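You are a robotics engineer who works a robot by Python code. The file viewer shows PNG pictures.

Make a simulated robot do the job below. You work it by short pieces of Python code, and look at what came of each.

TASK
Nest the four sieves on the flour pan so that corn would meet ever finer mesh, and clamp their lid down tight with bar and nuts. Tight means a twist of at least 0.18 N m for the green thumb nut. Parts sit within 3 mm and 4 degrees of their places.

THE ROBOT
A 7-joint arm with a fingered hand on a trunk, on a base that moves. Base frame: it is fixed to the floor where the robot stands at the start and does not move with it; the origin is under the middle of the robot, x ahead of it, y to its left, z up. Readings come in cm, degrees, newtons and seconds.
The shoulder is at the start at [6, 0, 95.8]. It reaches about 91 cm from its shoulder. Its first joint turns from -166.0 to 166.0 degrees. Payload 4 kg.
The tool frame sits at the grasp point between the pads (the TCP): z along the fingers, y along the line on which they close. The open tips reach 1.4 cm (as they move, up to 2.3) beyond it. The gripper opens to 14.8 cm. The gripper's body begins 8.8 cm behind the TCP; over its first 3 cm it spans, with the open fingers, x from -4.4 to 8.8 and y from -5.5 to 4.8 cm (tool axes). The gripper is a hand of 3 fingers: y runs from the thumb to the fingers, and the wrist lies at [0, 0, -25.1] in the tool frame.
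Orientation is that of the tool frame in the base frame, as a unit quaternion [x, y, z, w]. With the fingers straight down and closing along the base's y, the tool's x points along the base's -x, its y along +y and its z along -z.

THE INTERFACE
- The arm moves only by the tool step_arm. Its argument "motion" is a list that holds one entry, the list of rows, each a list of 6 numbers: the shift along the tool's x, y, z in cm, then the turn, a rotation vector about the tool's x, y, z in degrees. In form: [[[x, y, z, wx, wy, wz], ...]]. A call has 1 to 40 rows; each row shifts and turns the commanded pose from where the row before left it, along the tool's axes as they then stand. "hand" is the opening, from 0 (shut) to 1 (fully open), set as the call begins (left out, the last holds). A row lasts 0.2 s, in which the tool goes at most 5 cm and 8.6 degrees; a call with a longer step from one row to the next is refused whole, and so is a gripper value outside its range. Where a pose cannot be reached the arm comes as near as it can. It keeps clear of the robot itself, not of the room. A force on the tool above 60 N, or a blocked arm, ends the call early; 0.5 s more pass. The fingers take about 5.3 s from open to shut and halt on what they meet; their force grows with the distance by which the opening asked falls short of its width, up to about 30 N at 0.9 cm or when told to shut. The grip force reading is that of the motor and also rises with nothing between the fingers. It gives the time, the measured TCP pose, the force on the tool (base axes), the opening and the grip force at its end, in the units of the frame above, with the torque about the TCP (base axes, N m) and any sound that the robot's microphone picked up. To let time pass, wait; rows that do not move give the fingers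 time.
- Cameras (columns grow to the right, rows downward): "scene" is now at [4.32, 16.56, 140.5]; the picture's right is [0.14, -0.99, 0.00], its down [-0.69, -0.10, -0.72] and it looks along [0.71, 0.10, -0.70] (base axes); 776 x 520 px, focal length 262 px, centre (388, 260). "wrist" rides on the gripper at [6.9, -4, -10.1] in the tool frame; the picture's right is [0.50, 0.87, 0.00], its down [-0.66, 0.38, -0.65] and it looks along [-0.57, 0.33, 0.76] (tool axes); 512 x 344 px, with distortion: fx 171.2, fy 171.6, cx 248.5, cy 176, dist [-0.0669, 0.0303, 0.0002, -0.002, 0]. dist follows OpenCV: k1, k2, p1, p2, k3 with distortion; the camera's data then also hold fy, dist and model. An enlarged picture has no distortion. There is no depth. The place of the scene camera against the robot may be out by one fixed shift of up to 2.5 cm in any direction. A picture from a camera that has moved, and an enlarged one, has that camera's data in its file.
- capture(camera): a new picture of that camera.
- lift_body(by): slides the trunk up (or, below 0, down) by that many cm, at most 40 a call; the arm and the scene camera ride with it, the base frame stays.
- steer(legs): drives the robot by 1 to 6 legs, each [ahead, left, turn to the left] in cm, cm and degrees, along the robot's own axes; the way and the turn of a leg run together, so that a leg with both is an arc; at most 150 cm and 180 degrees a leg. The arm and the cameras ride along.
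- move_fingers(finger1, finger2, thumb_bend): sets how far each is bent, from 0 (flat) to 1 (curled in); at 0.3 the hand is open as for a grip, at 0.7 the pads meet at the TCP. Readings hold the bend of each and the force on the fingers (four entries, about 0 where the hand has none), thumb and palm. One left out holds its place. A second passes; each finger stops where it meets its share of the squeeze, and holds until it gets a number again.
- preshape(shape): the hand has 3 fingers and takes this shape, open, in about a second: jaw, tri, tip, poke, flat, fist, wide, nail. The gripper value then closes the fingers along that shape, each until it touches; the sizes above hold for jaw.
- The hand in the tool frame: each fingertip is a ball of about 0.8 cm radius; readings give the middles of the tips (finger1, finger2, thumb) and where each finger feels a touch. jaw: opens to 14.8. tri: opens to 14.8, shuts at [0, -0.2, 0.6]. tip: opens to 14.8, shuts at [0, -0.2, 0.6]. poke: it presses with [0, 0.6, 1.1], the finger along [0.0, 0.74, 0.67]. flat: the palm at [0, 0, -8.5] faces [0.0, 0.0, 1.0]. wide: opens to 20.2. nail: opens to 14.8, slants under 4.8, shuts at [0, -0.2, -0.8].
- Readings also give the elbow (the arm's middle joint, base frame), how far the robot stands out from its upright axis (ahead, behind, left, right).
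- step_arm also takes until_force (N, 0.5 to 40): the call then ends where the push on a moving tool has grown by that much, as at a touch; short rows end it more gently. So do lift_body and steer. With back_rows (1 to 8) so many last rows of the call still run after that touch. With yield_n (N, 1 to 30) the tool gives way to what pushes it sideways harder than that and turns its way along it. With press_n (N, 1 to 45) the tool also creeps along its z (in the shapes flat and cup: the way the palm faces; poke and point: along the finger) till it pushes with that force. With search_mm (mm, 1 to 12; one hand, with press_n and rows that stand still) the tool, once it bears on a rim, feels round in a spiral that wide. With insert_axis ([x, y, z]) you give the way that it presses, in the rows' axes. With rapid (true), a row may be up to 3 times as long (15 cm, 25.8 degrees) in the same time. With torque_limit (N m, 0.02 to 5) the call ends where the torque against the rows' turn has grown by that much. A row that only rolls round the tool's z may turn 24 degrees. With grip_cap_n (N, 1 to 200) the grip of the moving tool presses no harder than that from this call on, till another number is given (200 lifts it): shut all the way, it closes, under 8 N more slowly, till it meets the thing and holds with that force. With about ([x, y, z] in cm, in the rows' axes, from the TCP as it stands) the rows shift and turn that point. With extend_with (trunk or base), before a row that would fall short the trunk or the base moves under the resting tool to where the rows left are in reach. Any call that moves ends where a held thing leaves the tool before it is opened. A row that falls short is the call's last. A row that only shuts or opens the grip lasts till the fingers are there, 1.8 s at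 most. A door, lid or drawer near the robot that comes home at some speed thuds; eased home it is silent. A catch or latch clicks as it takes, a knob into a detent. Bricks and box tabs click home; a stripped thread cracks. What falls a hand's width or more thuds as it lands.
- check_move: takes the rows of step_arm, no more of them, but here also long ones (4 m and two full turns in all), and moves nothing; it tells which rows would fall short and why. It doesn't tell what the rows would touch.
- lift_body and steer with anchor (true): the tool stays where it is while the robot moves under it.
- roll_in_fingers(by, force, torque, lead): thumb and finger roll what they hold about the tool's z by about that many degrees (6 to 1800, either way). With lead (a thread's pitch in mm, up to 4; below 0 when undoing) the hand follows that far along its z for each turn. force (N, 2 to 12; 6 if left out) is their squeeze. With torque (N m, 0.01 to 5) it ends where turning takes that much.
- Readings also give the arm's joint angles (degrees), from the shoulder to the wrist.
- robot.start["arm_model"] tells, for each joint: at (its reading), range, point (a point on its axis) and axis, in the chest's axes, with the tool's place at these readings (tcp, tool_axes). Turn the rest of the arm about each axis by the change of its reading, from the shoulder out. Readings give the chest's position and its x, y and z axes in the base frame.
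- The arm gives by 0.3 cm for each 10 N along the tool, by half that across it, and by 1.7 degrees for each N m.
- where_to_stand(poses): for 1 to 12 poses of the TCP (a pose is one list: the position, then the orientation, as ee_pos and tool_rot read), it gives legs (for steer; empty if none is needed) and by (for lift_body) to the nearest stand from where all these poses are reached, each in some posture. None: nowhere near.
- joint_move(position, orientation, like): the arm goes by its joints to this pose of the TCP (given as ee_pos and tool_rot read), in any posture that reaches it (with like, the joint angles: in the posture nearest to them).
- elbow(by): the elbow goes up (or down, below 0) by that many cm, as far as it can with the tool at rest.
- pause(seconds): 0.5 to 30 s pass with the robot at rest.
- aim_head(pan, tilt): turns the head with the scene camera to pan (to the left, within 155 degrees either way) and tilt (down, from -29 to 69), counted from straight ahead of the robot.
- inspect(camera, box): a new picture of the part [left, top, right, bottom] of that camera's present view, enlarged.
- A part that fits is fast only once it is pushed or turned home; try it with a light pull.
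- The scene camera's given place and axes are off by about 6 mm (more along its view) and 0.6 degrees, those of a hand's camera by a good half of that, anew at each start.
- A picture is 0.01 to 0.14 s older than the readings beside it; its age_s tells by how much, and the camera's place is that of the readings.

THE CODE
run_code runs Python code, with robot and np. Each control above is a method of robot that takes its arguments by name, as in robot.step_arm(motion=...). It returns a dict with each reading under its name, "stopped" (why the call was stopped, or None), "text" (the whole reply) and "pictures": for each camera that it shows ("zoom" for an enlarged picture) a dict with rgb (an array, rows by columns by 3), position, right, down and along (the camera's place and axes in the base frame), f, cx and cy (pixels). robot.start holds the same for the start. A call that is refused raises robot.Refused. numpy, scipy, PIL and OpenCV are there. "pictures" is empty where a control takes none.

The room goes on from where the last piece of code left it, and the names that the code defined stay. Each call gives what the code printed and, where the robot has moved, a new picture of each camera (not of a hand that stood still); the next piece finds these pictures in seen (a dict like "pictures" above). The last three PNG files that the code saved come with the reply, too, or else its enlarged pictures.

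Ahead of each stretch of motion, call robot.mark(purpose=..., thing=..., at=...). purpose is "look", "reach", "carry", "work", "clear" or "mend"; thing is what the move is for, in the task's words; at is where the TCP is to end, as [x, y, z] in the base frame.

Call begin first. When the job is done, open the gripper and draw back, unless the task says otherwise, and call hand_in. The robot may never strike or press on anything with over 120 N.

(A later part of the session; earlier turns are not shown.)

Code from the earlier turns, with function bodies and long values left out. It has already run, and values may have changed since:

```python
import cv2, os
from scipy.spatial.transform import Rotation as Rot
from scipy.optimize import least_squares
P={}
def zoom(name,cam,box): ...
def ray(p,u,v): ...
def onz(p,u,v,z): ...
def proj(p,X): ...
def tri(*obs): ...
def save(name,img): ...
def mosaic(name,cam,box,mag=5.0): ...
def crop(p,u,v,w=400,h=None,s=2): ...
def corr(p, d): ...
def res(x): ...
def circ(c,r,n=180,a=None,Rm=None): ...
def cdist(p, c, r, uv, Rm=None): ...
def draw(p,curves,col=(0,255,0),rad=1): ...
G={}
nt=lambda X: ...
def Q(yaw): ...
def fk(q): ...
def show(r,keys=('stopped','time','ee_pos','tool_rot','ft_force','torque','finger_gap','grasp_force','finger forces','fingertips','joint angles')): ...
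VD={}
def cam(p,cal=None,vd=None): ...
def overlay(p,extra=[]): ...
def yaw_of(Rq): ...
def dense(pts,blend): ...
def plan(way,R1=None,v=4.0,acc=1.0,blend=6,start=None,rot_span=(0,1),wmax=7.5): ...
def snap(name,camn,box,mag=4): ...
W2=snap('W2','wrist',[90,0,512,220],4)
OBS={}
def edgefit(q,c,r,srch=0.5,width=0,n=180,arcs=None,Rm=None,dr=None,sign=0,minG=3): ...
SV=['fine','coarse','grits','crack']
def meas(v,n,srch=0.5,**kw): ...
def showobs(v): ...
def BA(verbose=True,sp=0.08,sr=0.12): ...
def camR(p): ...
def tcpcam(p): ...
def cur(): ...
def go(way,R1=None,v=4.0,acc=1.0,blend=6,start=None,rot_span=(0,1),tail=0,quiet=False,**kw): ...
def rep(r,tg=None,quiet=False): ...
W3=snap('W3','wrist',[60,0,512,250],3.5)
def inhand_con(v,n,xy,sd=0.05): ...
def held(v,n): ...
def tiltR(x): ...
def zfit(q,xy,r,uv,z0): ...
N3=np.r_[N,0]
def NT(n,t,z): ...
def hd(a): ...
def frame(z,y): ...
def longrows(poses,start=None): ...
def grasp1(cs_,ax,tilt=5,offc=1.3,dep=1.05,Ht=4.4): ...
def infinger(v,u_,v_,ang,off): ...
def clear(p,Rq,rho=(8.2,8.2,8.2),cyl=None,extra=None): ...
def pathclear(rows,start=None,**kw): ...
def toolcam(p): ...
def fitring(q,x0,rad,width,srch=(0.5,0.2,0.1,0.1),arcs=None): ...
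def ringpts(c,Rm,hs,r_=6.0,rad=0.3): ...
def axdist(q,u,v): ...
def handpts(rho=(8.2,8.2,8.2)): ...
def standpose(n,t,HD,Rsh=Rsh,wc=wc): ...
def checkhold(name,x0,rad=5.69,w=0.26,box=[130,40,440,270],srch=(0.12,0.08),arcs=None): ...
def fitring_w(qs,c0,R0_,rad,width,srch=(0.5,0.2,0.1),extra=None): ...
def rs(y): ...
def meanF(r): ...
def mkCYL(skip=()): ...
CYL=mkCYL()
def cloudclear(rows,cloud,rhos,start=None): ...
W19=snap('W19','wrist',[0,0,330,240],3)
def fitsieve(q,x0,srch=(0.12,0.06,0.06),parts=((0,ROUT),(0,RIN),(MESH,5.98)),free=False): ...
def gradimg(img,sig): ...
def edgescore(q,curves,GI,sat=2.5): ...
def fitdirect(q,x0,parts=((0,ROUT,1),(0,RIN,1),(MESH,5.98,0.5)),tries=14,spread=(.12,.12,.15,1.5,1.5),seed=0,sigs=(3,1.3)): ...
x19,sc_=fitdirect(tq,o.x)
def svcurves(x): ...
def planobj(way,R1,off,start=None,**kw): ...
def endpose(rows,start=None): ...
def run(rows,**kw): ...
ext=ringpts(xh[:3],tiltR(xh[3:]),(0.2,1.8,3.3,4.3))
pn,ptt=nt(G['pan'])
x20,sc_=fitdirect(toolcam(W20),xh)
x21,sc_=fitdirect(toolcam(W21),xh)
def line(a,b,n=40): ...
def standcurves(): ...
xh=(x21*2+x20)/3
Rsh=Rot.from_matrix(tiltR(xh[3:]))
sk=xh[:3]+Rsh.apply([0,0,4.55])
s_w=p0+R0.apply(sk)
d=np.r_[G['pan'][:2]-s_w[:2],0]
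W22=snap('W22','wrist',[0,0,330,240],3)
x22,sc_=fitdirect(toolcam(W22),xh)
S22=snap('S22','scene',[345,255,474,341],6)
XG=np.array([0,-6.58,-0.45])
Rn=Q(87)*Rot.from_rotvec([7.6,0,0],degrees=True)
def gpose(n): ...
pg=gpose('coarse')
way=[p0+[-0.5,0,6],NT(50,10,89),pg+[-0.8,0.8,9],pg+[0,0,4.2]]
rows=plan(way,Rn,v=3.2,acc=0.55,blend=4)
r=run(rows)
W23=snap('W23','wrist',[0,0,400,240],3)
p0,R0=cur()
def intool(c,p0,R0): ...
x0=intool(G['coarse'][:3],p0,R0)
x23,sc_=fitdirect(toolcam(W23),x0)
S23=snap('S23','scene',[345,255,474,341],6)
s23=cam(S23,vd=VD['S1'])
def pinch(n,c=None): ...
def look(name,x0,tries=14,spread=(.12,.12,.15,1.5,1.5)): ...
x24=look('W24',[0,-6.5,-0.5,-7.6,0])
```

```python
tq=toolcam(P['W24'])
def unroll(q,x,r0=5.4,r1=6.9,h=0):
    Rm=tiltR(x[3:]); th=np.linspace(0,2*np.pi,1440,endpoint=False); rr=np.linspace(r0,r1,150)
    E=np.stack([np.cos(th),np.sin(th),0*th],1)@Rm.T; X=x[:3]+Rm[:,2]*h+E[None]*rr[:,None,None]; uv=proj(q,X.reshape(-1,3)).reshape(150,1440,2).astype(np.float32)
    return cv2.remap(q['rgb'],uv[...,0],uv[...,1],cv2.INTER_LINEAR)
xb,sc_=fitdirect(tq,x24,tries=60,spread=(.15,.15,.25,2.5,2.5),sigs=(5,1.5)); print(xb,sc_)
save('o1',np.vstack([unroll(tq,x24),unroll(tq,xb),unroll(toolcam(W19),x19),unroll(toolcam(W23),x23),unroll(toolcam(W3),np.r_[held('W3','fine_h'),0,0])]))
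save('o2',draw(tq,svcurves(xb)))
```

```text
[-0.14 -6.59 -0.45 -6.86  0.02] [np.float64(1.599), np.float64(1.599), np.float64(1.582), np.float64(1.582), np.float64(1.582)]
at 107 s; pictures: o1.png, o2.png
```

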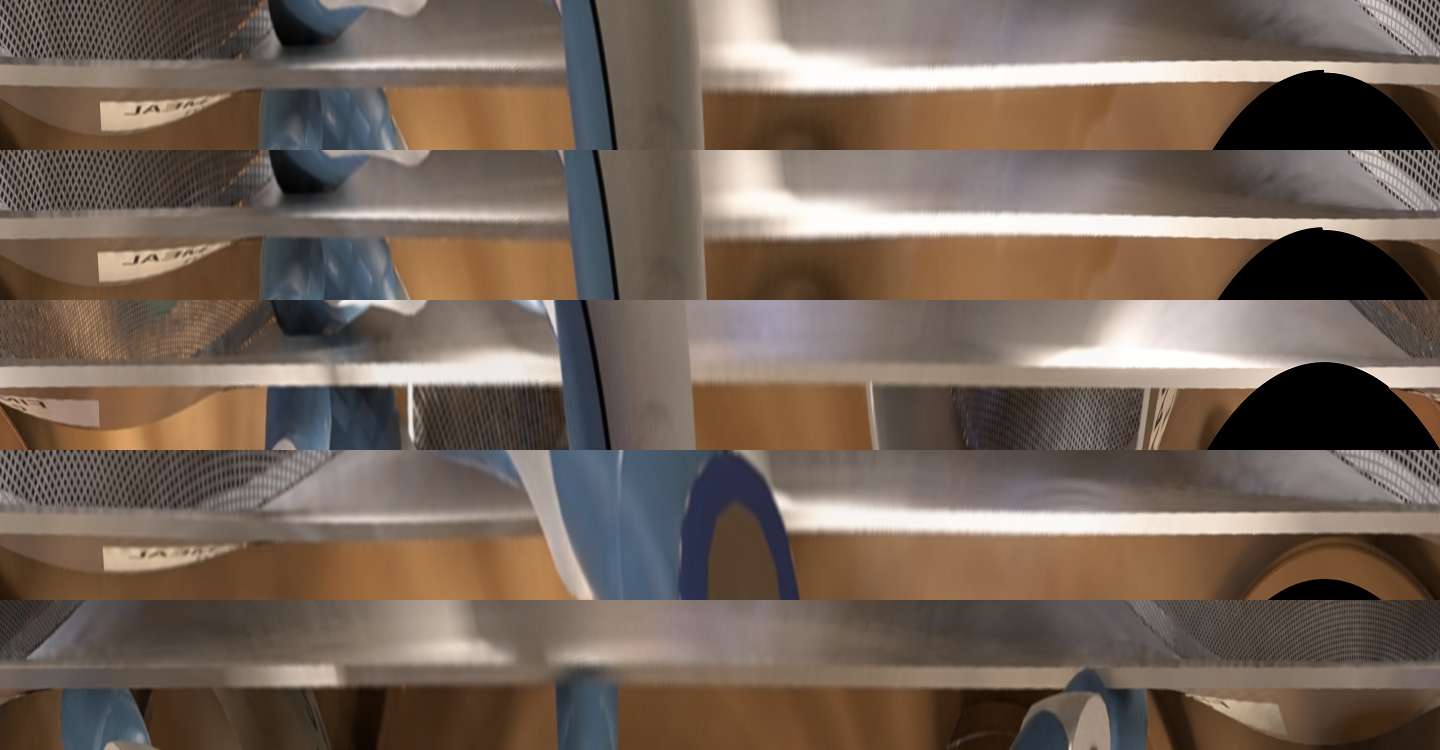

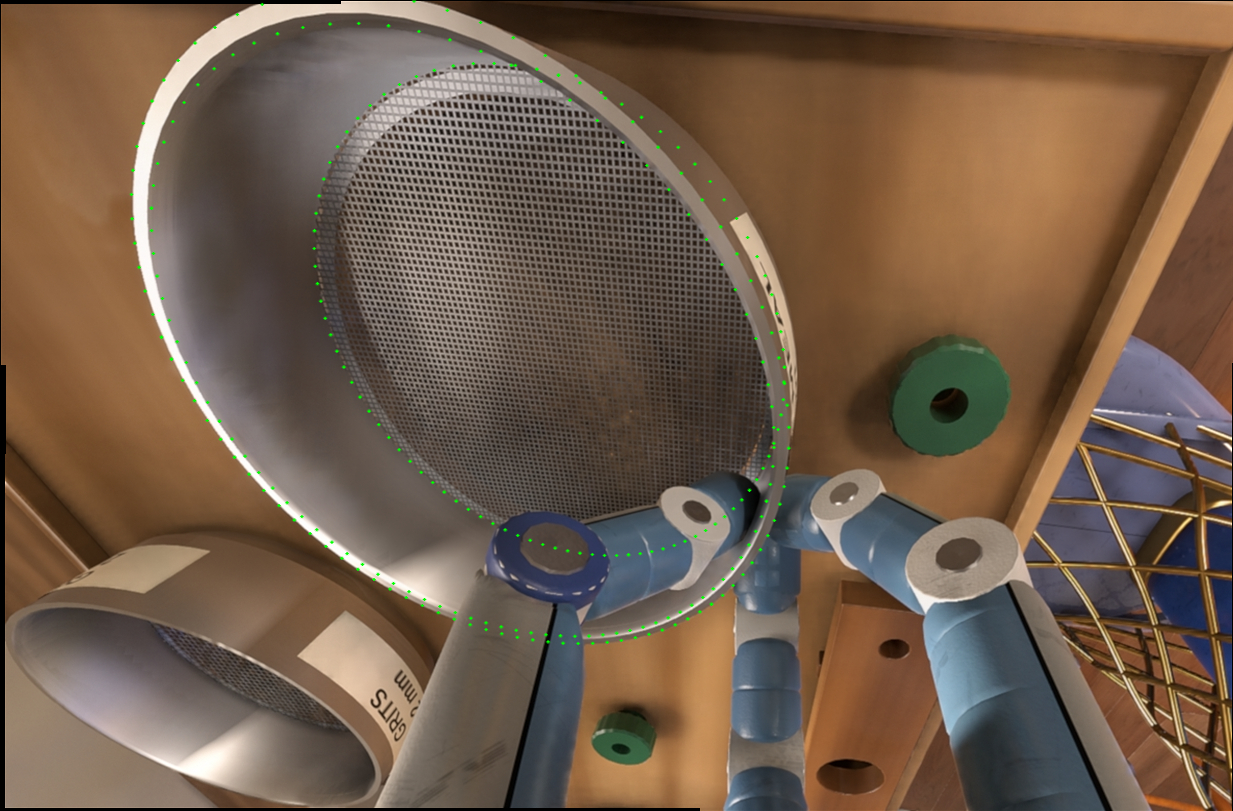

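```python
RIMW=0.2
for (v,n) in list(OBS):
    if n.split('_')[0] in SV+['pan']:
        kw={'arcs':[(255,325)]} if (v,n) in(('W4','pan'),('W5','pan')) else {}
        k0=len(OBS[(v,n)]); k=meas(v,n,0.1,**kw)
        if v[0]=='W' and v not in('W0','W1'): print(v,n,k0,k)
BA()
RM=G['coarse'][3]; RIN,ROUT=RM-0.1,RM+0.1
w2=cam(W2);w3=cam(W3); MESH=G['fine'][2]-zfit(w2,G['fine'][:2],RIN,[(449,500),(856,495),(650,686)],75.5)[0][0]; print(RM,MESH)
PARTS=((0,ROUT,1),(0,RIN,1),(MESH,RIN,0.5))
def svcurves(x): 
    Rm=tiltR(x[3:]); return [circ(x[:3]+Rm[:,2]*h,r_,90,Rm=Rm) for h,r_,_ in PARTS]
def look(name,x0,tries=30,spread=(.12,.12,.15,1.5,1.5)):
    p=snap(name,'wrist',[0,0,400,260],3); x,sc_=fitdirect(toolcam(p),np.array(x0,float),parts=PARTS,tries=tries,spread=spread,sigs=(4,1.3)); p0,R0=cur(); Rm=tiltR(x[3:])
    print('in hand',x,sc_[:2],'rim',p0+R0.apply(x[:3]),'skirt',p0+R0.apply(x[:3]+Rm[:,2]*4.55),'tilt',np.degrees(R0.apply(Rm[:,2])[:2]))
    return x
x24,sc_=fitdirect(toolcam(P['W24']),xb,parts=PARTS,tries=30,sigs=(4,1.3)); print(x24,sc_)
save('o1',unroll(toolcam(P['W24']),x24))
def stacktop(name,k):
    p=snap(name,'scene',[345,245,474,331],6) if name not in P else P[name]; q=cam(p,vd=VD['S1']); c=G['pan'][:3]+[0,0,PITCH*k]
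    a=edgefit(q,c,RM,0.3,0.2,dr=0.05); o=least_squares(lambda y:cdist(q,np.r_[y,c[2]],RM,a),c[:2],loss='cauchy',f_scale=.5); print('stack top',o.x,c[2],'offset n,t',nt(o.x-c[:2]),len(a)); return np.r_[o.x,c[2]]
PITCH=3.55
top=stacktop('S23',1)
```

```text
W2 fine 139 145
W2 grits 95 101
W2 coarse 47 48
W3 fine_h 114 147
W3 coarse 26 39
W3 grits 79 98
W4 crack 40 48
W4 grits 39 40
W4 pan 32 30
W5 pan 21 25
cost 72.4 odo [-0.18  0.16 -0.13]
scene [-0.78 -0.14  1.59  0.2  -0.2   0.32  0.07] +- [0.13 0.11 0.16 0.09 0.11 0.1  0.14]
wrist [-0.18 -0.23 -0.11  0.18  0.1   0.14  0.07] +- [0.03 0.06 0.07 0.07 0.07 0.07 0.14]
S0 [-0.26  0.21  0.06  0.04  0.01 -0.12]
S1 [ 0.14 -0.08  0.   -0.   -0.05 -0.14]
W0 [-0.11  0.11  0.01  0.01 -0.11 -0.14]
W1 [-0.09  0.08  0.    0.02  0.04 -0.03]
W2 [ 0.02  0.01 -0.06  0.02  0.07 -0.  ]
W3 [ 0.    0.    0.03  0.05  0.04 -0.  ]
W4 [ 0.01  0.02  0.05 -0.07 -0.01  0.03]
W5 [-0.08 -0.05 -0.06 -0.07 -0.04 -0.02]
fine [72.12 -1.19 79.3   6.15] +- [0.06 0.06 0.06]
grits [67.41 12.12 79.3   6.15] +- [0.06 0.05 0.06]
coarse [59.62 -6.06 79.29  6.15] +- [0.06 0.06 0.06]
crack [47.3  22.65 79.29  6.15] +- [0.06 0.05 0.06]
lid [60.85 27.7  75.99  6.26] +- [0.06 0.06 0.06]
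pan [51.98 49.23 79.77  6.16] +- [0.08 0.06 0.07]
nutA [52.83  9.22 76.29  0.42] +- [0.06 0.05 0.06]
nutB [ 50.77 -10.29  76.29   0.43] +- [0.07 0.06 0.06]
barL [40.85 11.59 76.76  0.48] +- [0.06 0.06 0.06]
barR [47.17 -3.12 76.76  0.48] +- [0.06 0.06 0.06]
barC [44.01  4.24 76.76  1.39] +- [0.06 0.06 0.06]
postL [48.77 56.59 97.12  0.4 ] +- [0.08 0.08 0.07]
postR [55.28 41.93 97.12  0.4 ] +- [0.08 0.06 0.07]
fine_h [72.16 -1.12 79.3   6.15] +- [0.06 0.06 0.06]
stFL [41.24 55.34 75.53  0.1 ] +- [0.08 0.08 0.08]
stFR [49.3  37.13 75.53  0.1 ] +- [0.07 0.06 0.08]
bad {('S0', 'postL'): np.float64(1.0), ('W5', 'stFL'): np.float64(1.2), ('W5', 'stFR'): np.float64(1.0), ('W4', 'stFR'): np.float64(1.0), ('S1', 'stFL'): np.float64(1.3), ('S0', 'stFL'): np.float64(1.6), ('S0', 'stFR'): np.float64(2.0)}
6.15217797983736 3.864106639930597
[-0.15 -6.59 -0.36 -6.34 -0.28] [np.float64(1.665), np.float64(1.664), np.float64(1.661), np.float64(1.658), np.float64(1.654)]
stack top [52.03 49.3 ] 83.31934038598747 offset n,t [0.08 0.04] 178
at 107 s; pictures: o1.png
```

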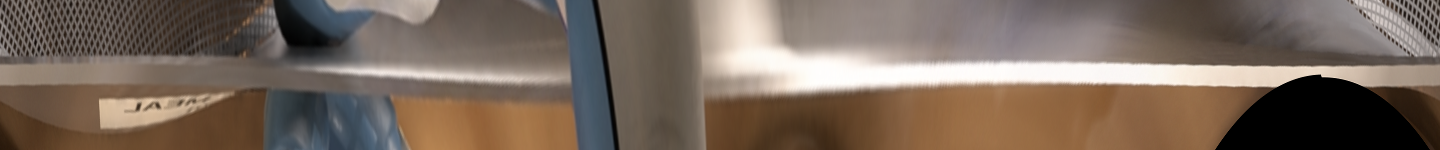

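```python
def fitrim(q,x0,tries=6):
    rng=np.random.default_rng(1); best=None
    for k in range(tries):
        x,n_,e_=fitring(q,np.array(x0,float)+rng.normal(size=5)*[.08,.08,.12,1.2,1.2]*(k>0),RM,0.2,srch=(0.2,0.1,0.06,0.05))
        if best is None or n_/(1+e_)>best[1]/(1+best[2]): best=(x,n_,e_)
    return best
def look(name,x0):
    p=snap(name,'wrist',[0,0,400,260],3); x,n_,e_=fitrim(toolcam(p),x0); p0,R0=cur(); Rm=tiltR(x[3:])
    print('in hand',x,n_,round(e_,2),'rim',p0+R0.apply(x[:3]),'skirt',p0+R0.apply(x[:3]+Rm[:,2]*4.55),'tilt',np.degrees(R0.apply(Rm[:,2])[:2]))
    return x
x24,n_,e_=fitrim(toolcam(P['W24']),xb); print(x24,n_,e_)
print(fitrim(toolcam(P['W21']),x21),fitrim(toolcam(P['W22']),x22))
def sethold(x):
    global xh,Rsh,sk,ext,Rl
    xh=x; Rsh=Rot.from_matrix(tiltR(xh[3:])); sk=xh[:3]+Rsh.apply([0,0,4.55]); ext=ringpts(xh[:3],tiltR(xh[3:]),(0.2,1.8,3.3,4.3)); Rl=Q(87)*Rsh.inv()
sethold(x24); p0,R0=cur(); s0_=p0+R0.apply(sk)
way=[s0_+[0,0,8.5],NT(53,8,86),NT(55,ptt,86),top+[0,0,2.3]-N3*2,top+[0,0,1.0]]
rows=planobj(way,Rl,sk,v=2.3,acc=0.4,blend=4)
C_=mkCYL(['coarse']); C_['stack']=(top[:2],6.3,top[2])
print(len(rows),{k:v for k,v in pathclear(rows,rho=(1,1,1),extra=ext,cyl=C_).items() if v<4},robot.check_move(motion=[rows])['text'])
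save('o1',unroll(toolcam(P['W24']),x24))
```

```text
[-0.13 -6.58 -0.48 -7.41 -0.04] 143 0.2073807621697205
(array([ 0.1 , -6.48, -0.53, -8.07,  0.44]), 143, np.float64(0.16856505662905208)) (array([ 0.11, -6.48, -0.56, -7.92,  0.34]), 145, np.float64(0.1936828088089216))
37 {'nutB': 1.7, 'postR': 1.3, 'postL': 1.3, 'bar7': 3.5, 'bar8': 2.4, 'stack': 0.9} every row is in reach
fingertips at the last pose, as now bent (base frame): [[45.2, 49.1, 86.9], [45.2, 50.2, 87.0], [46.5, 49.6, 87.1]]
at 107 s; pictures: scene, wrist, o1.png
```

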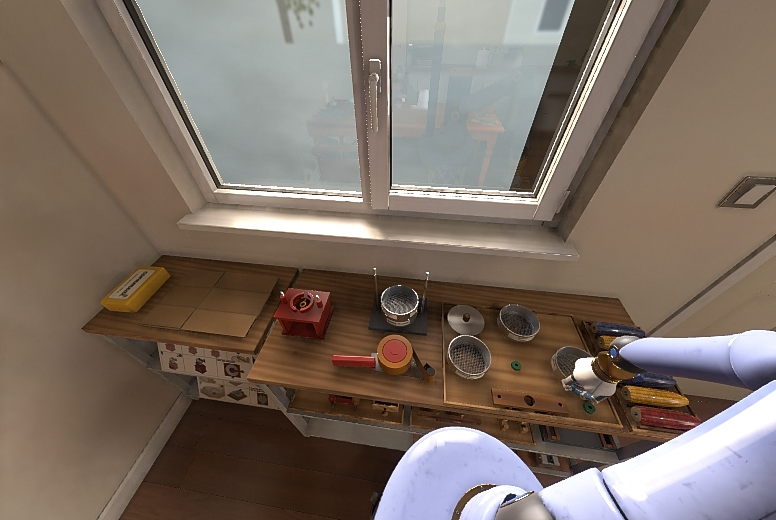

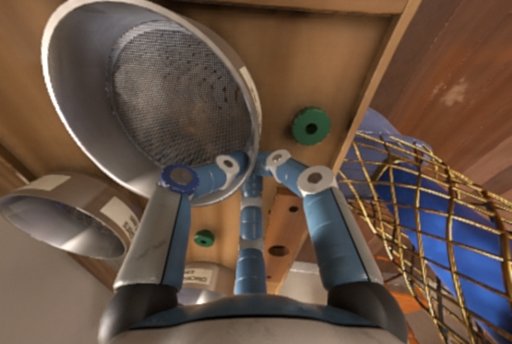

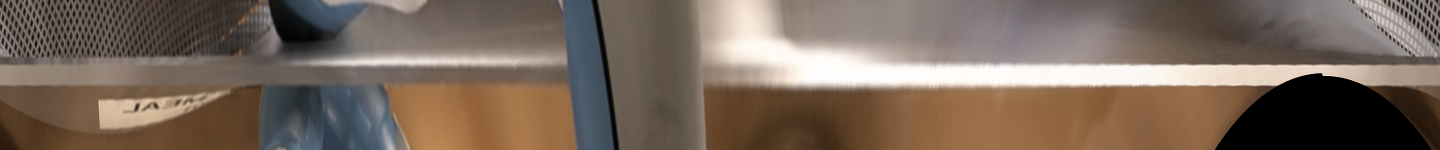

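```python
def carry(n,label,top,via,nm):
    p0,R0=cur(); s0_=p0+R0.apply(sk); zc=top[2]+2.7
    robot.mark(purpose='carry',thing=label,at=[float(x) for x in top-[0,0,1]-Rl.apply(sk)])
    rows=planobj([s0_+[0,0,8.5]]+via+[NT(54,ptt-1,zc),NT(56.5,ptt,zc)],Rl,sk,v=2.3,acc=0.4,blend=4)
    print(len(rows),{k:v for k,v in pathclear(rows,rho=(1,1,1),extra=ext,cyl=C_).items() if v<3.5})
    r=run(rows); assert not r['stopped']
    x=look(nm+'a',xh); assert np.abs(x[:3]-xh[:3]).max()<0.8; sethold(x)
    r=run(planobj([top+[0,0,2.0]-N3*2.5,top+[0,0,0.55]],Rl,sk,v=1.6,acc=0.4,blend=2.5)); assert not r['stopped']
    sethold(look(nm+'b',xh))
    save('o1',draw(cam(P[nm+'b']),standcurves()[2:]+[circ(top,RM,90)]))
carry('coarse','coarse meal sieve (1 mm)',top,[NT(53,5,86)],'W25')
print(top)
```

```text
33 {'nutB': 1.7, 'bar8': 2.4, 'stack': 2.6}
stopped: None; time: 114.3; ee_pos: [35.79, 45.59, 89.13]; tool_rot: [-0.687, 0.724, -0.047, 0.043]; ft_force: [0.3, -0.5, -1.8]; torque: [0.04, 0.12, -0.02]; finger_gap: 0.37; grasp_force: 20.6; finger forces: [0.0, 0.0, 0.0, 0.1, 17.3, 0.0]; fingertips: [[0.56, 0.42, 0.52], [-0.55, 0.38, 0.41], [0.05, -0.89, 0.51]]; joint angles: [-6.4, 37.9, 37.4, 110.6, -44.1, 43.3, -83.1]
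   camTCP [35.93 45.37 89.1 ] rot [-5.9  -5.45 86.84] err ee [ 0.01  0.31 -0.12] err cam [ 0.15  0.1  -0.14] ['touch: [-, -, [0.04, -0.38, 0.42]]']
in hand [-0.2  -6.6  -0.38 -8.28 -0.07] 151 0.22 rim [42.43 45.23 90.32] skirt [42.35 45.23 85.77] tilt [-1.    0.02]
stopped: None; time: 116.8; ee_pos: [45.24, 49.53, 87.22]; tool_rot: [-0.686, 0.723, -0.056, 0.05]; ft_force: [-0.2, 0.3, -2.2]; torque: [-0.01, 0.11, -0.04]; finger_gap: 0.37; grasp_force: 19.7; finger forces: [0.0, 0.0, 0.0, 0.0, 17.3, 0.1]; fingertips: [[0.56, 0.42, 0.52], [-0.55, 0.38, 0.41], [0.05, -0.89, 0.51]]; joint angles: [-6.7, 50.5, 34.5, 89.4, -45.4, 50.1, -93.6]
   camTCP [45.33 49.49 87.1 ] rot [-7.24 -6.38 86.7 ] err ee [-0.32  0.09  0.13] err cam [-0.22  0.06  0.01] ['touch: [-, -, [0.0, -0.41, 0.44]]']
in hand [-0.19 -6.6  -0.39 -8.25 -0.08] 150 0.17 rim [51.8  49.33 88.49] skirt [51.84 49.31 83.94] tilt [ 0.48 -0.27]
[52.03 49.3  83.32]
at 117 s; pictures: scene, wrist, o1.png
```

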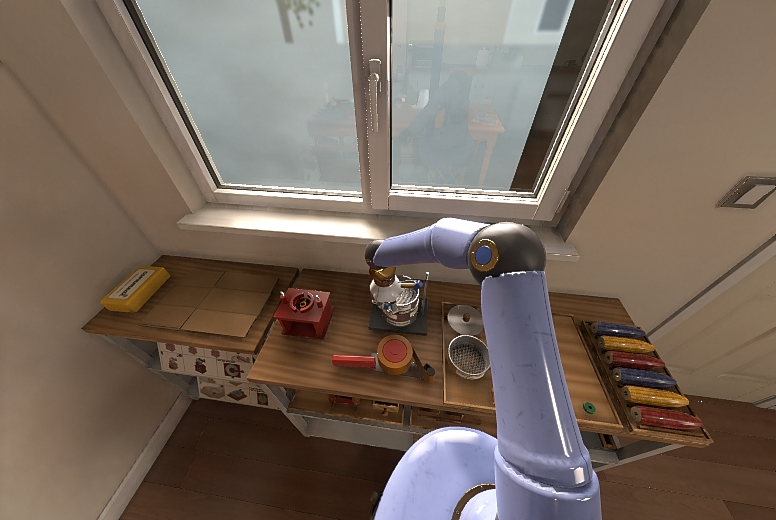

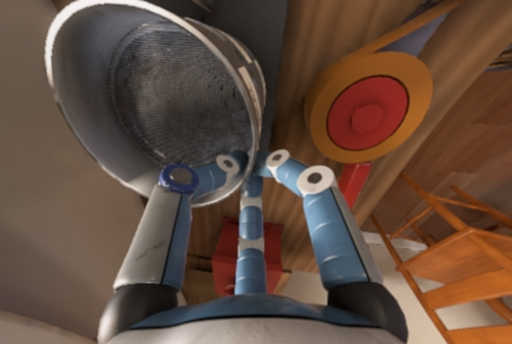

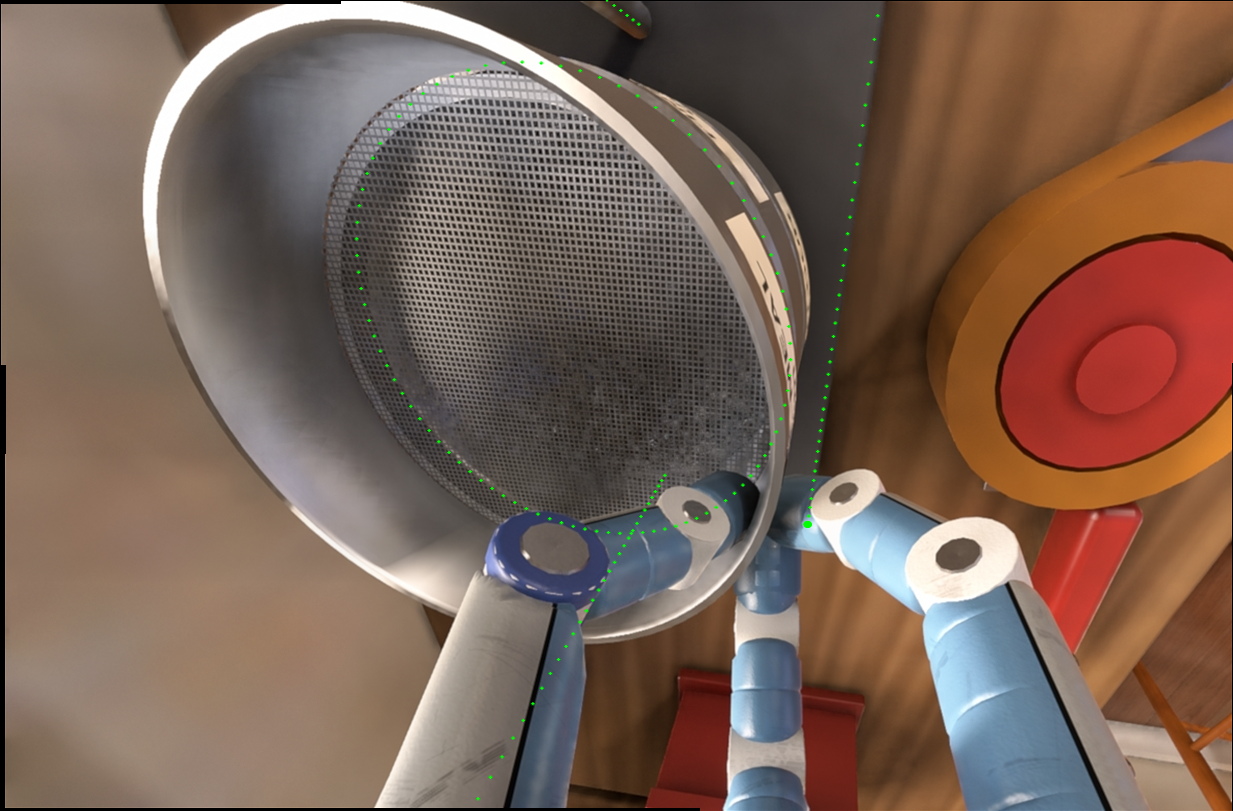

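```python
def scenecheck(name,top):
    p0,R0=cur(); c=p0+R0.apply(xh[:3]); Rw=(R0*Rsh).as_matrix()
    p=snap(name,'scene',[345,245,474,331],6); q=cam(p,vd=VD['S1'])
    a=edgefit(q,c,RM,0.3,0.2,dr=0.05,Rm=Rw); o=least_squares(lambda y:cdist(q,np.r_[y,c[2]],RM,a,Rw),c[:2],loss='cauchy',f_scale=.5); d=np.r_[o.x-c[:2],0]
    print('scene-wrist',d,len(a),'skirt',c+d+Rw[:,2]*4.55,'top',top)
    save('o2',draw(crop(q,330,280,400,440,2),[circ(c+d,RM,60,Rm=Rw),circ(top,RM,60)]))
    return d
dsc=scenecheck('S25',top)
q=cam(P['W25b']); a=edgefit(q,top,RM,0.25,0.2,dr=0.02,arcs=[(205,290)]); o=least_squares(lambda y:np.r_[cdist(q,np.r_[y,top[2]],RM,a),(y-top[:2])/0.3],top[:2],loss='cauchy',f_scale=.5); print('lower rim by wrist',o.x,len(a))
```

```text
scene-wrist [0.01 0.03 0.  ] 108 skirt [51.84 49.34 83.94] top [52.03 49.3  83.32]
lower rim by wrist [52.06 49.22] 33
at 117 s; pictures: o2.png
```

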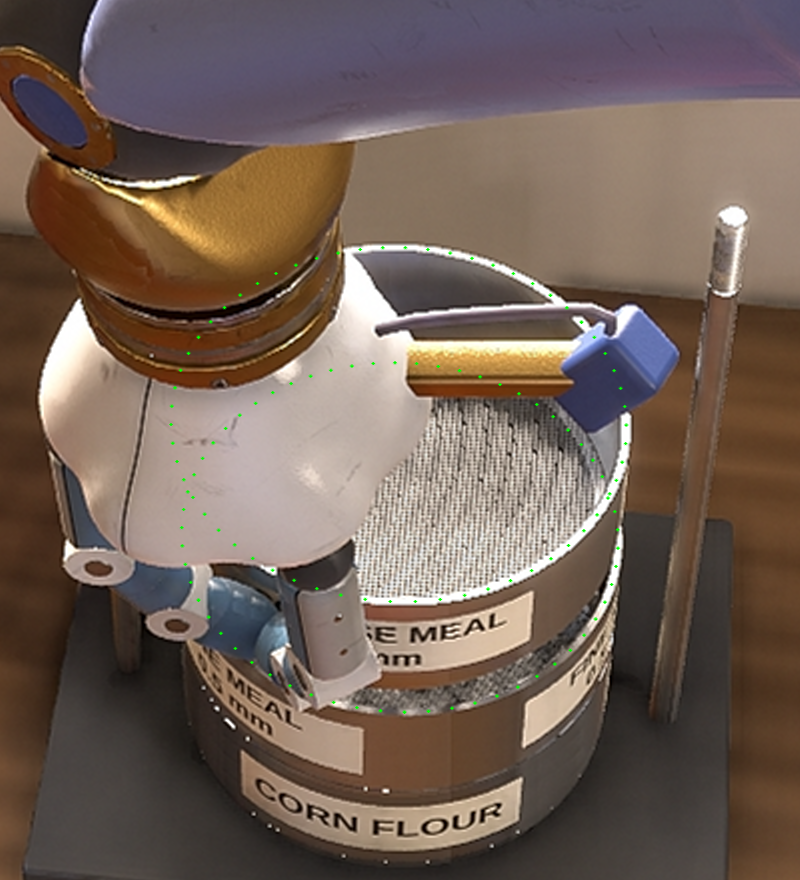

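```python
def nest(top,dsc,nm):
    p0,R0=cur(); s_w=p0+R0.apply(sk)+dsc*0.6; aim=(top[:2]*0.6+G['pan'][:2]*0.4)
    d=np.r_[aim-s_w[:2],0]
    r=go([p0+d+[0,0,-0.25],p0+d+[0,0,top[2]-1.15-s_w[2]]],v=0.2,acc=0.1,blend=0.2,until_force=3.5)
    x=look(nm,xh); p0,R0=cur(); c=p0+R0.apply(x[:3]); print('rim above lower rim',c[2]-top[2]); return c[2]-top[2]
h=nest(top,dsc,'W26')
p=snap('S26','scene',[345,245,474,331],6); save('o2',crop(p,330,340,300,280,2.5)['rgb'])
```

```text
stopped: stopped in row 11: the force on the tool changed by as much as was asked; the commanded pose now lies on the row's line, as far along as the tool got; time: 119.8; ee_pos: [45.56, 49.46, 85.85]; tool_rot: [-0.686, 0.723, -0.057, 0.051]; ft_force: [-0.3, -0.3, -1.5]; torque: [-0.02, 0.13, 0.0]; finger_gap: 0.37; grasp_force: 21.0; finger forces: [0.1, 0.1, 0.1, 0.0, 17.8, 0.1]; fingertips: [[0.56, 0.42, 0.52], [-0.55, 0.38, 0.41], [0.05, -0.89, 0.51]]; joint angles: [-7.2, 51.9, 33.5, 89.4, -46.4, 48.6, -92.8]
   camTCP [45.55 49.54 85.69] rot [-7.1  -6.53 86.78] err ee [0.06 0.03 0.52] err cam [0.05 0.11 0.36] ['touch: [-, -, [0.01, -0.47, 0.4]]']
in hand [-0.19 -6.6  -0.42 -8.05 -0.09] 151 0.17 rim [52.02 49.39 87.11] skirt [52.07 49.38 82.56] tilt [ 0.69 -0.08]
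rim above lower rim 3.7897448146490973
at 120 s; pictures: scene, wrist, o2.png
```

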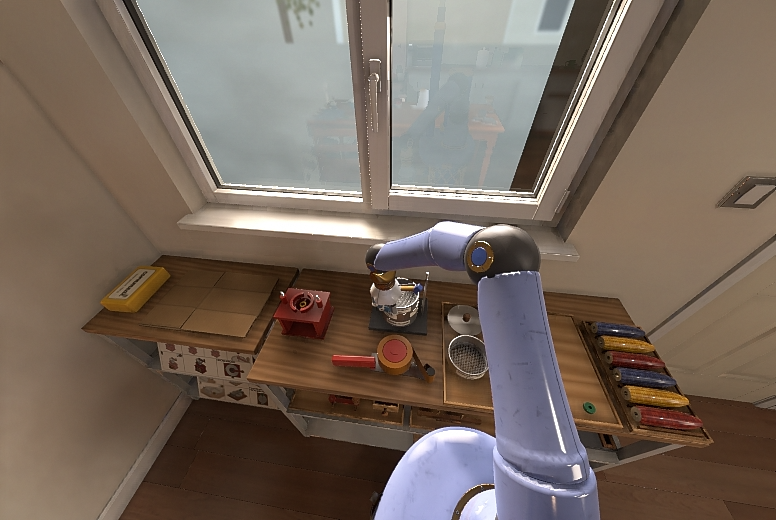

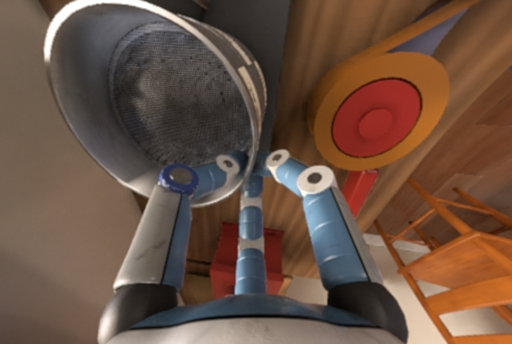

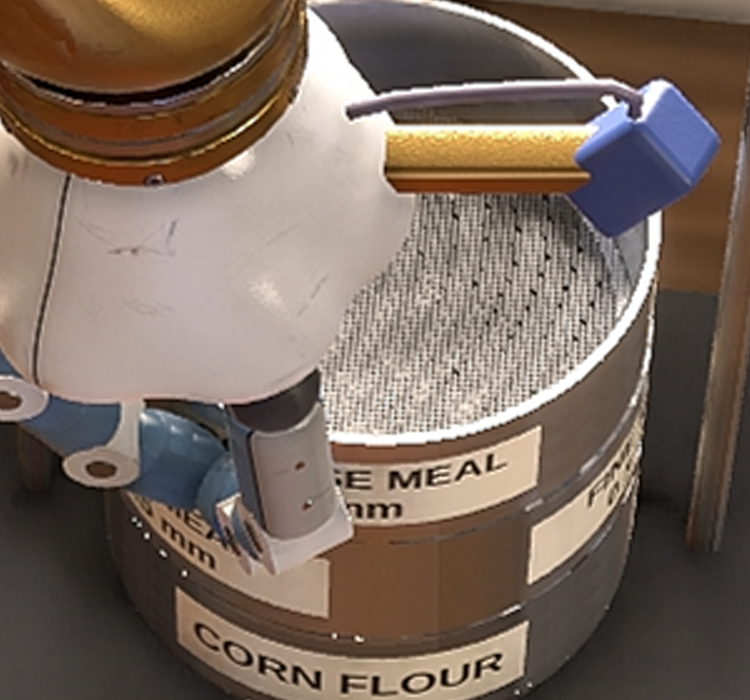

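```python
Rn=Q(87)*Rot.from_rotvec([8.0,0,0],degrees=True); XG=np.array([0,-6.58,-0.42])
def leave_and_reach(prev,n,label,via,nm,skip):
    global C_
    p0,R0=cur()
    robot.mark(purpose='clear',thing=prev,at=[float(x) for x in p0+[-0.5,0,4.5]])
    r=robot.step_arm(motion=[[[0]*6]],hand=0.22); rep(r)
    pg=gpose(n); C_=mkCYL(skip)
    rows=plan([p0+[-0.5,0,6]]+via+[pg+[-0.8,0.8,9],pg+[0,0,4.2]],Rn,v=3.2,acc=0.55,blend=4); print(len(rows),{k:v for k,v in pathclear(rows,rho=(2.5,)*3,cyl=C_).items() if v<4})
    robot.mark(purpose='reach',thing=label,at=[float(x) for x in pg])
    r=run(rows); p0,R0=cur()
    x=look(nm,intool(G[n][:3],p0,R0)); c=p0+R0.apply(x[:3]); print(G[n]); assert np.linalg.norm(c-G[n][:3])<0.5
    return (c+G[n][:3])/2
c=leave_and_reach('coarse meal sieve (1 mm)','grits','grits sieve (2 mm)',[NT(53,17,92),NT(53,4,91)],'W27',['coarse','grits'])
PITCH=3.6; stacktop('S23',1); top=stacktop('S27',2)
save('o2',draw(crop(cam(P['S27'],vd=VD['S1']),330,280,400,440,2),[circ(top,RM,60)]))
```

```text
stopped: None; time: 121.2; ee_pos: [45.56, 49.47, 85.82]; tool_rot: [-0.686, 0.724, -0.056, 0.051]; ft_force: [0.0, 1.0, 0.1]; torque: [0.01, -0.02, 0.01]; finger_gap: 3.26; grasp_force: 0.0; finger forces: [0.1, 0.1, 0.0, 0.1, 0.0, 0.1]; fingertips: [[2.08, 1.25, 0.66], [-1.98, 1.15, 0.61], [-0.01, -2.33, 0.64]]; joint angles: [-7.2, 52.0, 33.4, 89.4, -46.4, 48.6, -92.8]
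   camTCP [45.56 49.56 85.66] rot [-7.1  -6.52 86.78] ['mean force: [-0.03, -0.18, 0.04]']
22 {'postL': 3.1}
stopped: None; time: 126.1; ee_pos: [60.87, 12.34, 82.1]; tool_rot: [-0.687, 0.724, -0.049, 0.047]; ft_force: [-1.0, -0.6, -0.7]; torque: [-0.02, -0.01, -0.01]; finger_gap: 3.23; grasp_force: 0.2; finger forces: [0.0, 0.1, 0.1, 0.0, 0.0, 0.1]; fingertips: [[2.08, 1.25, 0.66], [-2.1, 1.19, 0.63], [-0.01, -2.33, 0.64]]; joint angles: [40.5, 50.5, 30.4, 100.2, -45.7, 33.9, -137.1]
   camTCP [60.96 12.34 82.11] rot [-6.21 -5.85 86.89] err ee [-0.09 -0.12 -0.06] err cam [-0.   -0.12 -0.05] []
in hand [-0.17 -6.09  3.58 -7.79  0.1 ] 145 0.26 rim [67.48 12.17 79.39] skirt [67.47 12.16 74.84] tilt [-0.06 -0.12]
[67.41 12.12 79.3   6.15]
stack top [52.   49.28] 83.36934038598747 offset n,t [0.04 0.04] 179
stack top [51.99 49.33] 86.96934038598748 offset n,t [0.05 0.1 ] 179
at 126 s; pictures: scene, wrist, o2.png
```

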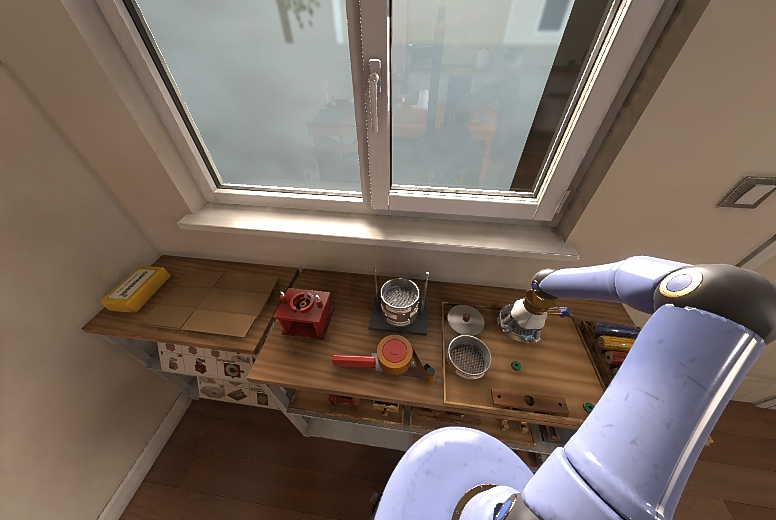

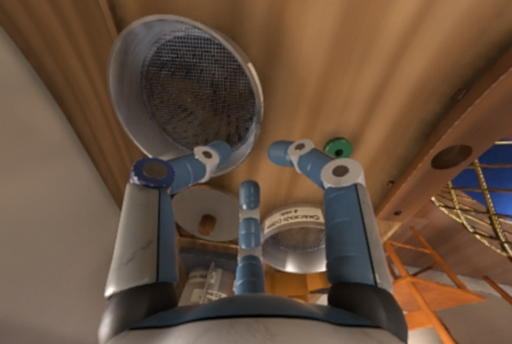

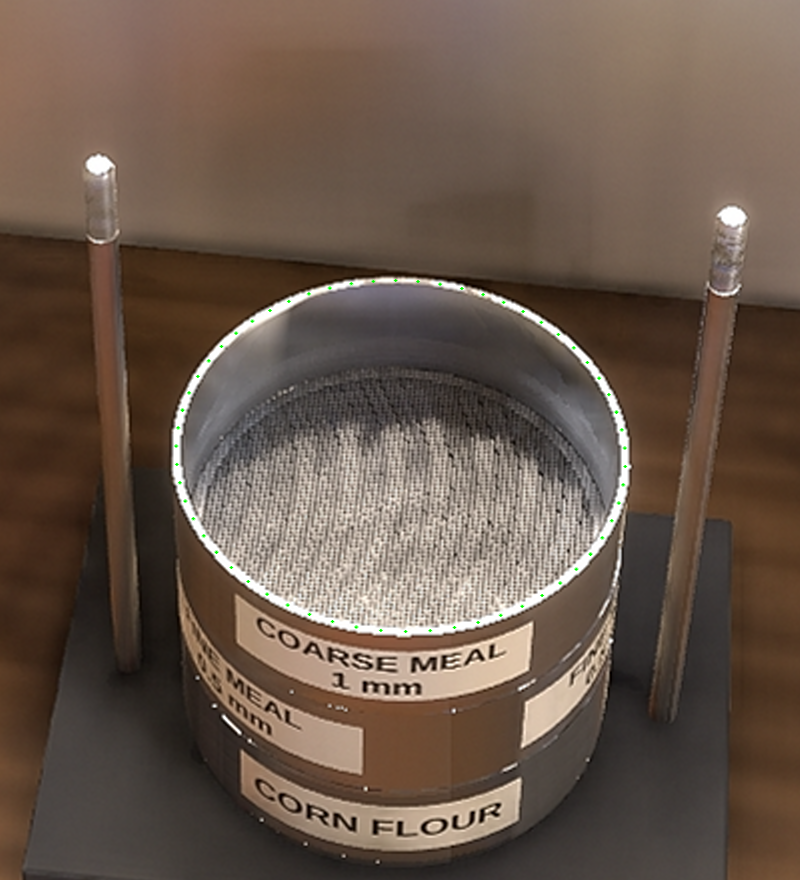

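```python
pinch('grits',c)
sethold(look('W28',[0,-6.58,-0.45,-7.8,0]))
C_['stack']=(top[:2],6.3,top[2])
carry('grits','grits sieve (2 mm)',top,[NT(55,7,88.5)],'W29')
dsc=scenecheck('S29',top)
```

```text
stopped: None; time: 128.4; ee_pos: [61.01, 12.38, 78.05]; tool_rot: [-0.687, 0.724, -0.049, 0.047]; ft_force: [0.0, -0.3, 0.1]; torque: [-0.01, 0.03, -0.01]; finger_gap: 3.23; grasp_force: 0.0; finger forces: [0.1, 0.0, 0.0, 0.0, 0.1, 0.0]; fingertips: [[2.08, 1.25, 0.66], [-2.1, 1.19, 0.63], [-0.01, -2.33, 0.64]]; joint angles: [37.7, 55.2, 26.7, 98.7, -48.7, 30.0, -134.4]
   camTCP [60.99 12.47 77.89] rot [-6.13 -5.84 86.78] err ee [ 0.02 -0.1   0.04] err cam [-0.   -0.01 -0.12] []
stopped: None; time: 130.6; ee_pos: [61.02, 12.38, 78.03]; tool_rot: [-0.687, 0.723, -0.053, 0.048]; ft_force: [0.9, 0.1, 0.7]; torque: [-0.03, 0.09, 0.02]; finger_gap: 0.15; grasp_force: 19.7; finger forces: [0.1, 0.1, 0.0, 0.1, 18.1, 0.1]; fingertips: [[0.47, 0.39, 0.49], [-0.47, 0.4, 0.39], [0.02, -0.98, 0.61]]; joint angles: [37.3, 54.9, 26.2, 99.1, -49.1, 29.4, -133.7]
   camTCP [61.08 12.52 77.97] rot [-6.59 -6.04 86.91] ['mean force: [-0.22, -0.27, 0.14]', 'touch: [-, -, [-0.09, -0.4, 0.53]]']
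in hand [-0.07 -6.61 -0.48 -7.85 -0.08] 141 0.22 rim [67.55 12.26 79.37] skirt [67.57 12.26 74.82] tilt [ 0.25 -0.08]
28 {'stack': 2.6}
stopped: None; time: 136.5; ee_pos: [35.76, 45.15, 92.87]; tool_rot: [-0.687, 0.724, -0.049, 0.048]; ft_force: [-0.4, -0.4, -0.5]; torque: [-0.01, 0.1, 0.0]; finger_gap: 0.15; grasp_force: 20.0; finger forces: [0.1, 0.1, 0.1, 0.0, 18.1, 0.0]; fingertips: [[0.47, 0.39, 0.49], [-0.47, 0.4, 0.39], [0.02, -0.98, 0.61]]; joint angles: [-3.5, 33.5, 41.0, 110.4, -40.3, 47.0, -86.2]
   camTCP [35.77 45.21 92.82] rot [-6.2  -6.01 86.84] err ee [-0.01 -0.19  0.02] err cam [ 0.   -0.13 -0.03] ['touch: [-, -, [0.07, -0.39, 0.52]]']
in hand [-0.17 -6.62 -0.4  -8.58 -0.3 ] 149 0.26 rim [42.27 45.04 94.12] skirt [42.21 45.07 89.57] tilt [-0.73  0.42]
stopped: None; time: 139.0; ee_pos: [45.42, 49.56, 90.78]; tool_rot: [-0.687, 0.723, -0.057, 0.048]; ft_force: [0.0, 0.5, -1.8]; torque: [0.0, 0.11, 0.0]; finger_gap: 0.15; grasp_force: 19.8; finger forces: [0.0, 0.0, 0.0, 0.1, 18.1, 0.0]; fingertips: [[0.47, 0.39, 0.49], [-0.47, 0.4, 0.39], [0.02, -0.98, 0.61]]; joint angles: [-5.3, 47.4, 36.9, 88.7, -43.1, 54.1, -95.8]
   camTCP [45.37 49.46 90.67] rot [-7.18 -6.17 86.84] err ee [-0.09  0.06  0.09] err cam [-0.13 -0.04 -0.02] ['touch: [-, -, [-0.01, -0.33, 0.43]]']
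in hand [-0.19 -6.62 -0.4  -8.57 -0.3 ] 151 0.18 rim [51.86 49.32 92.04] skirt [51.86 49.31 87.49] tilt [ 0.   -0.13]
scene-wrist [-0.01  0.13  0.  ] 104 skirt [51.85 49.44 87.49] top [51.99 49.33 86.97]
at 139 s; pictures: scene, wrist, o1.png, o2.png
```

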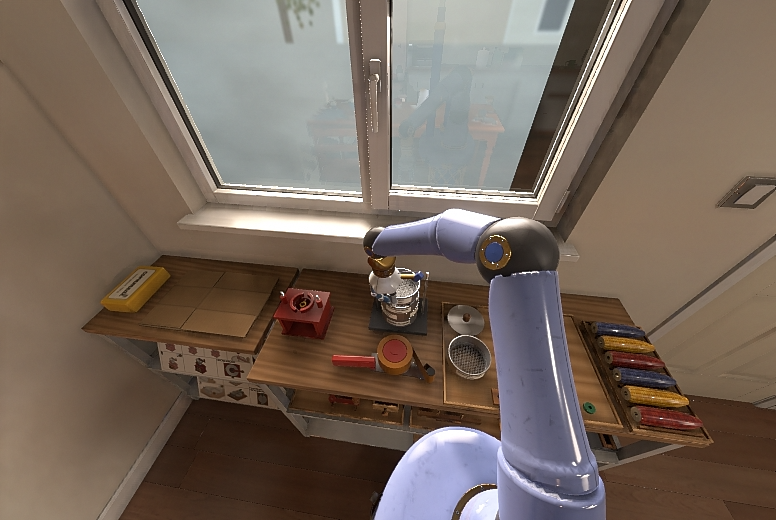

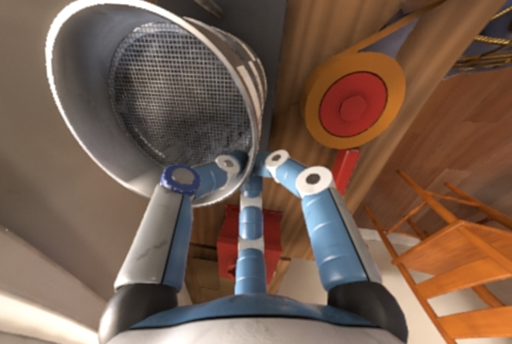

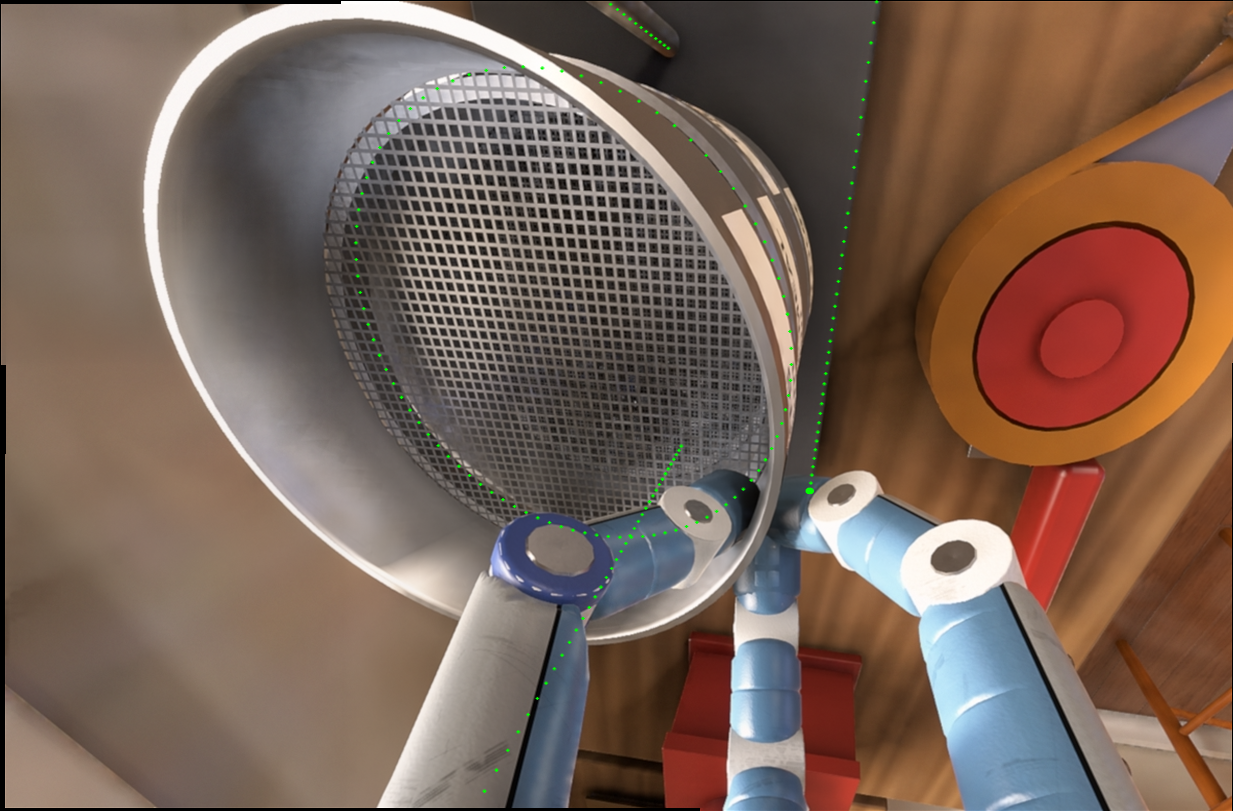

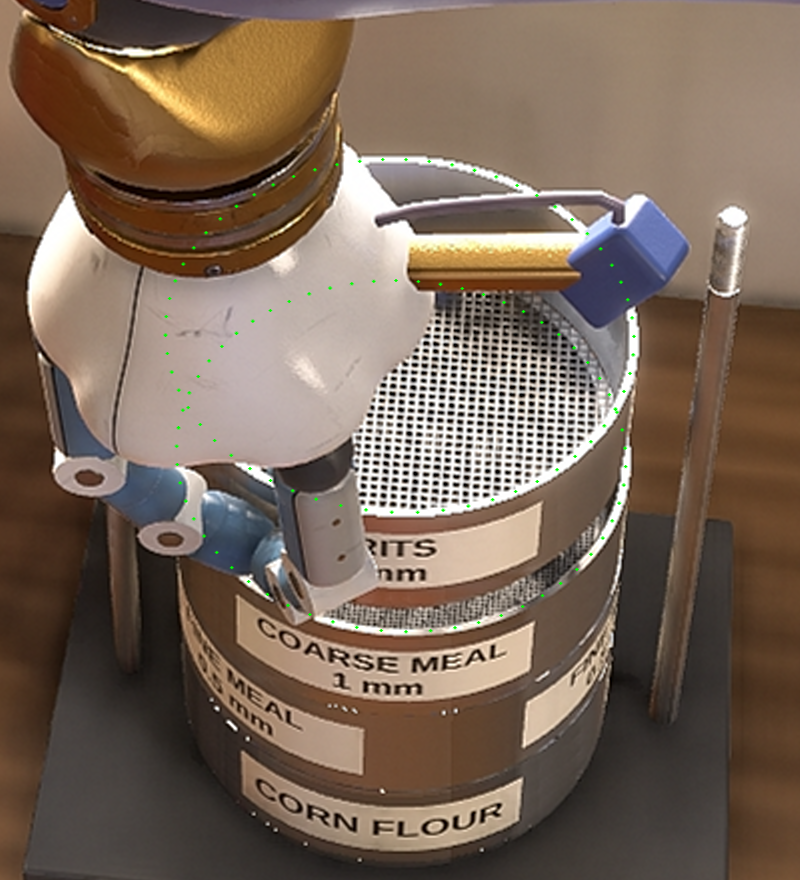

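```python
h=nest(top,dsc,'W30')
assert h<3.9
c=leave_and_reach('grits sieve (2 mm)','crack','cracked corn sieve (4 mm)',[NT(52,20,95)],'W31',['coarse','grits','crack'])
top=stacktop('S31',3)
save('o2',draw(crop(cam(P['S31'],vd=VD['S1']),330,280,400,440,2),[circ(top,RM,60)]))
```

```text
stopped: None; time: 141.4; ee_pos: [45.61, 49.44, 89.2]; tool_rot: [-0.686, 0.723, -0.056, 0.05]; ft_force: [-0.2, -0.8, 0.8]; torque: [0.0, 0.12, -0.04]; finger_gap: 0.15; grasp_force: 19.9; finger forces: [0.0, 0.0, 0.0, 0.1, 18.4, 0.1]; fingertips: [[0.47, 0.39, 0.49], [-0.47, 0.4, 0.39], [0.02, -0.98, 0.61]]; joint angles: [-5.7, 48.8, 35.9, 88.8, -44.1, 52.5, -95.1]
   camTCP [45.66 49.51 89.23] rot [-7.08 -6.22 86.91] err ee [0.1  0.07 0.21] err cam [0.15 0.14 0.24] ['touch: [-, -, [0.02, -0.41, 0.46]]']
in hand [-0.17 -6.61 -0.42 -8.41 -0.25] 150 0.2 rim [52.14 49.35 90.62] skirt [52.15 49.35 86.07] tilt [ 0.12 -0.09]
rim above lower rim 3.655525370254736
stopped: None; time: 142.8; ee_pos: [45.68, 49.45, 89.14]; tool_rot: [-0.686, 0.723, -0.057, 0.051]; ft_force: [0.1, 0.2, -0.6]; torque: [-0.01, 0.0, -0.03]; finger_gap: 3.32; grasp_force: 0.0; finger forces: [0.0, 0.0, 0.0, 0.0, 0.0, 0.1]; fingertips: [[2.04, 1.17, 0.56], [-1.94, 1.19, 0.57], [0.1, -2.36, 0.66]]; joint angles: [-5.9, 48.9, 35.7, 88.9, -44.3, 52.3, -94.9]
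   camTCP [45.64 49.57 89.19] rot [-7.28 -6.44 86.74] ['mean force: [-0.09, -0.33, 0.74]']
18 {'postL': 3.2, 'nose': 3.3}
stopped: None; time: 146.8; ee_pos: [40.76, 22.8, 82.15]; tool_rot: [-0.686, 0.724, -0.05, 0.047]; ft_force: [0.4, 1.0, -0.4]; torque: [0.01, -0.01, 0.0]; finger_gap: 3.37; grasp_force: 0.0; finger forces: [0.0, 0.1, 0.0, 0.0, 0.0, 0.0]; fingertips: [[2.04, 1.17, 0.56], [-2.07, 1.24, 0.51], [0.1, -2.36, 0.66]]; joint angles: [9.1, 32.1, 15.4, 136.6, -66.4, 13.2, -85.6]
   camTCP [40.85 22.74 82.14] rot [-6.36 -5.85 86.97] err ee [-0.09 -0.19 -0.01] err cam [-0.   -0.25 -0.02] []
in hand [-0.16 -6.14  3.73 -7.87 -0.02] 150 0.17 rim [47.43 22.55 79.28] skirt [47.43 22.55 74.73] tilt [-0.05 -0.11]
[47.3  22.65 79.29  6.15]
stack top [52.05 49.35] 90.56934038598747 offset n,t [0.11 0.09] 176
at 147 s; pictures: scene, wrist, o2.png
```

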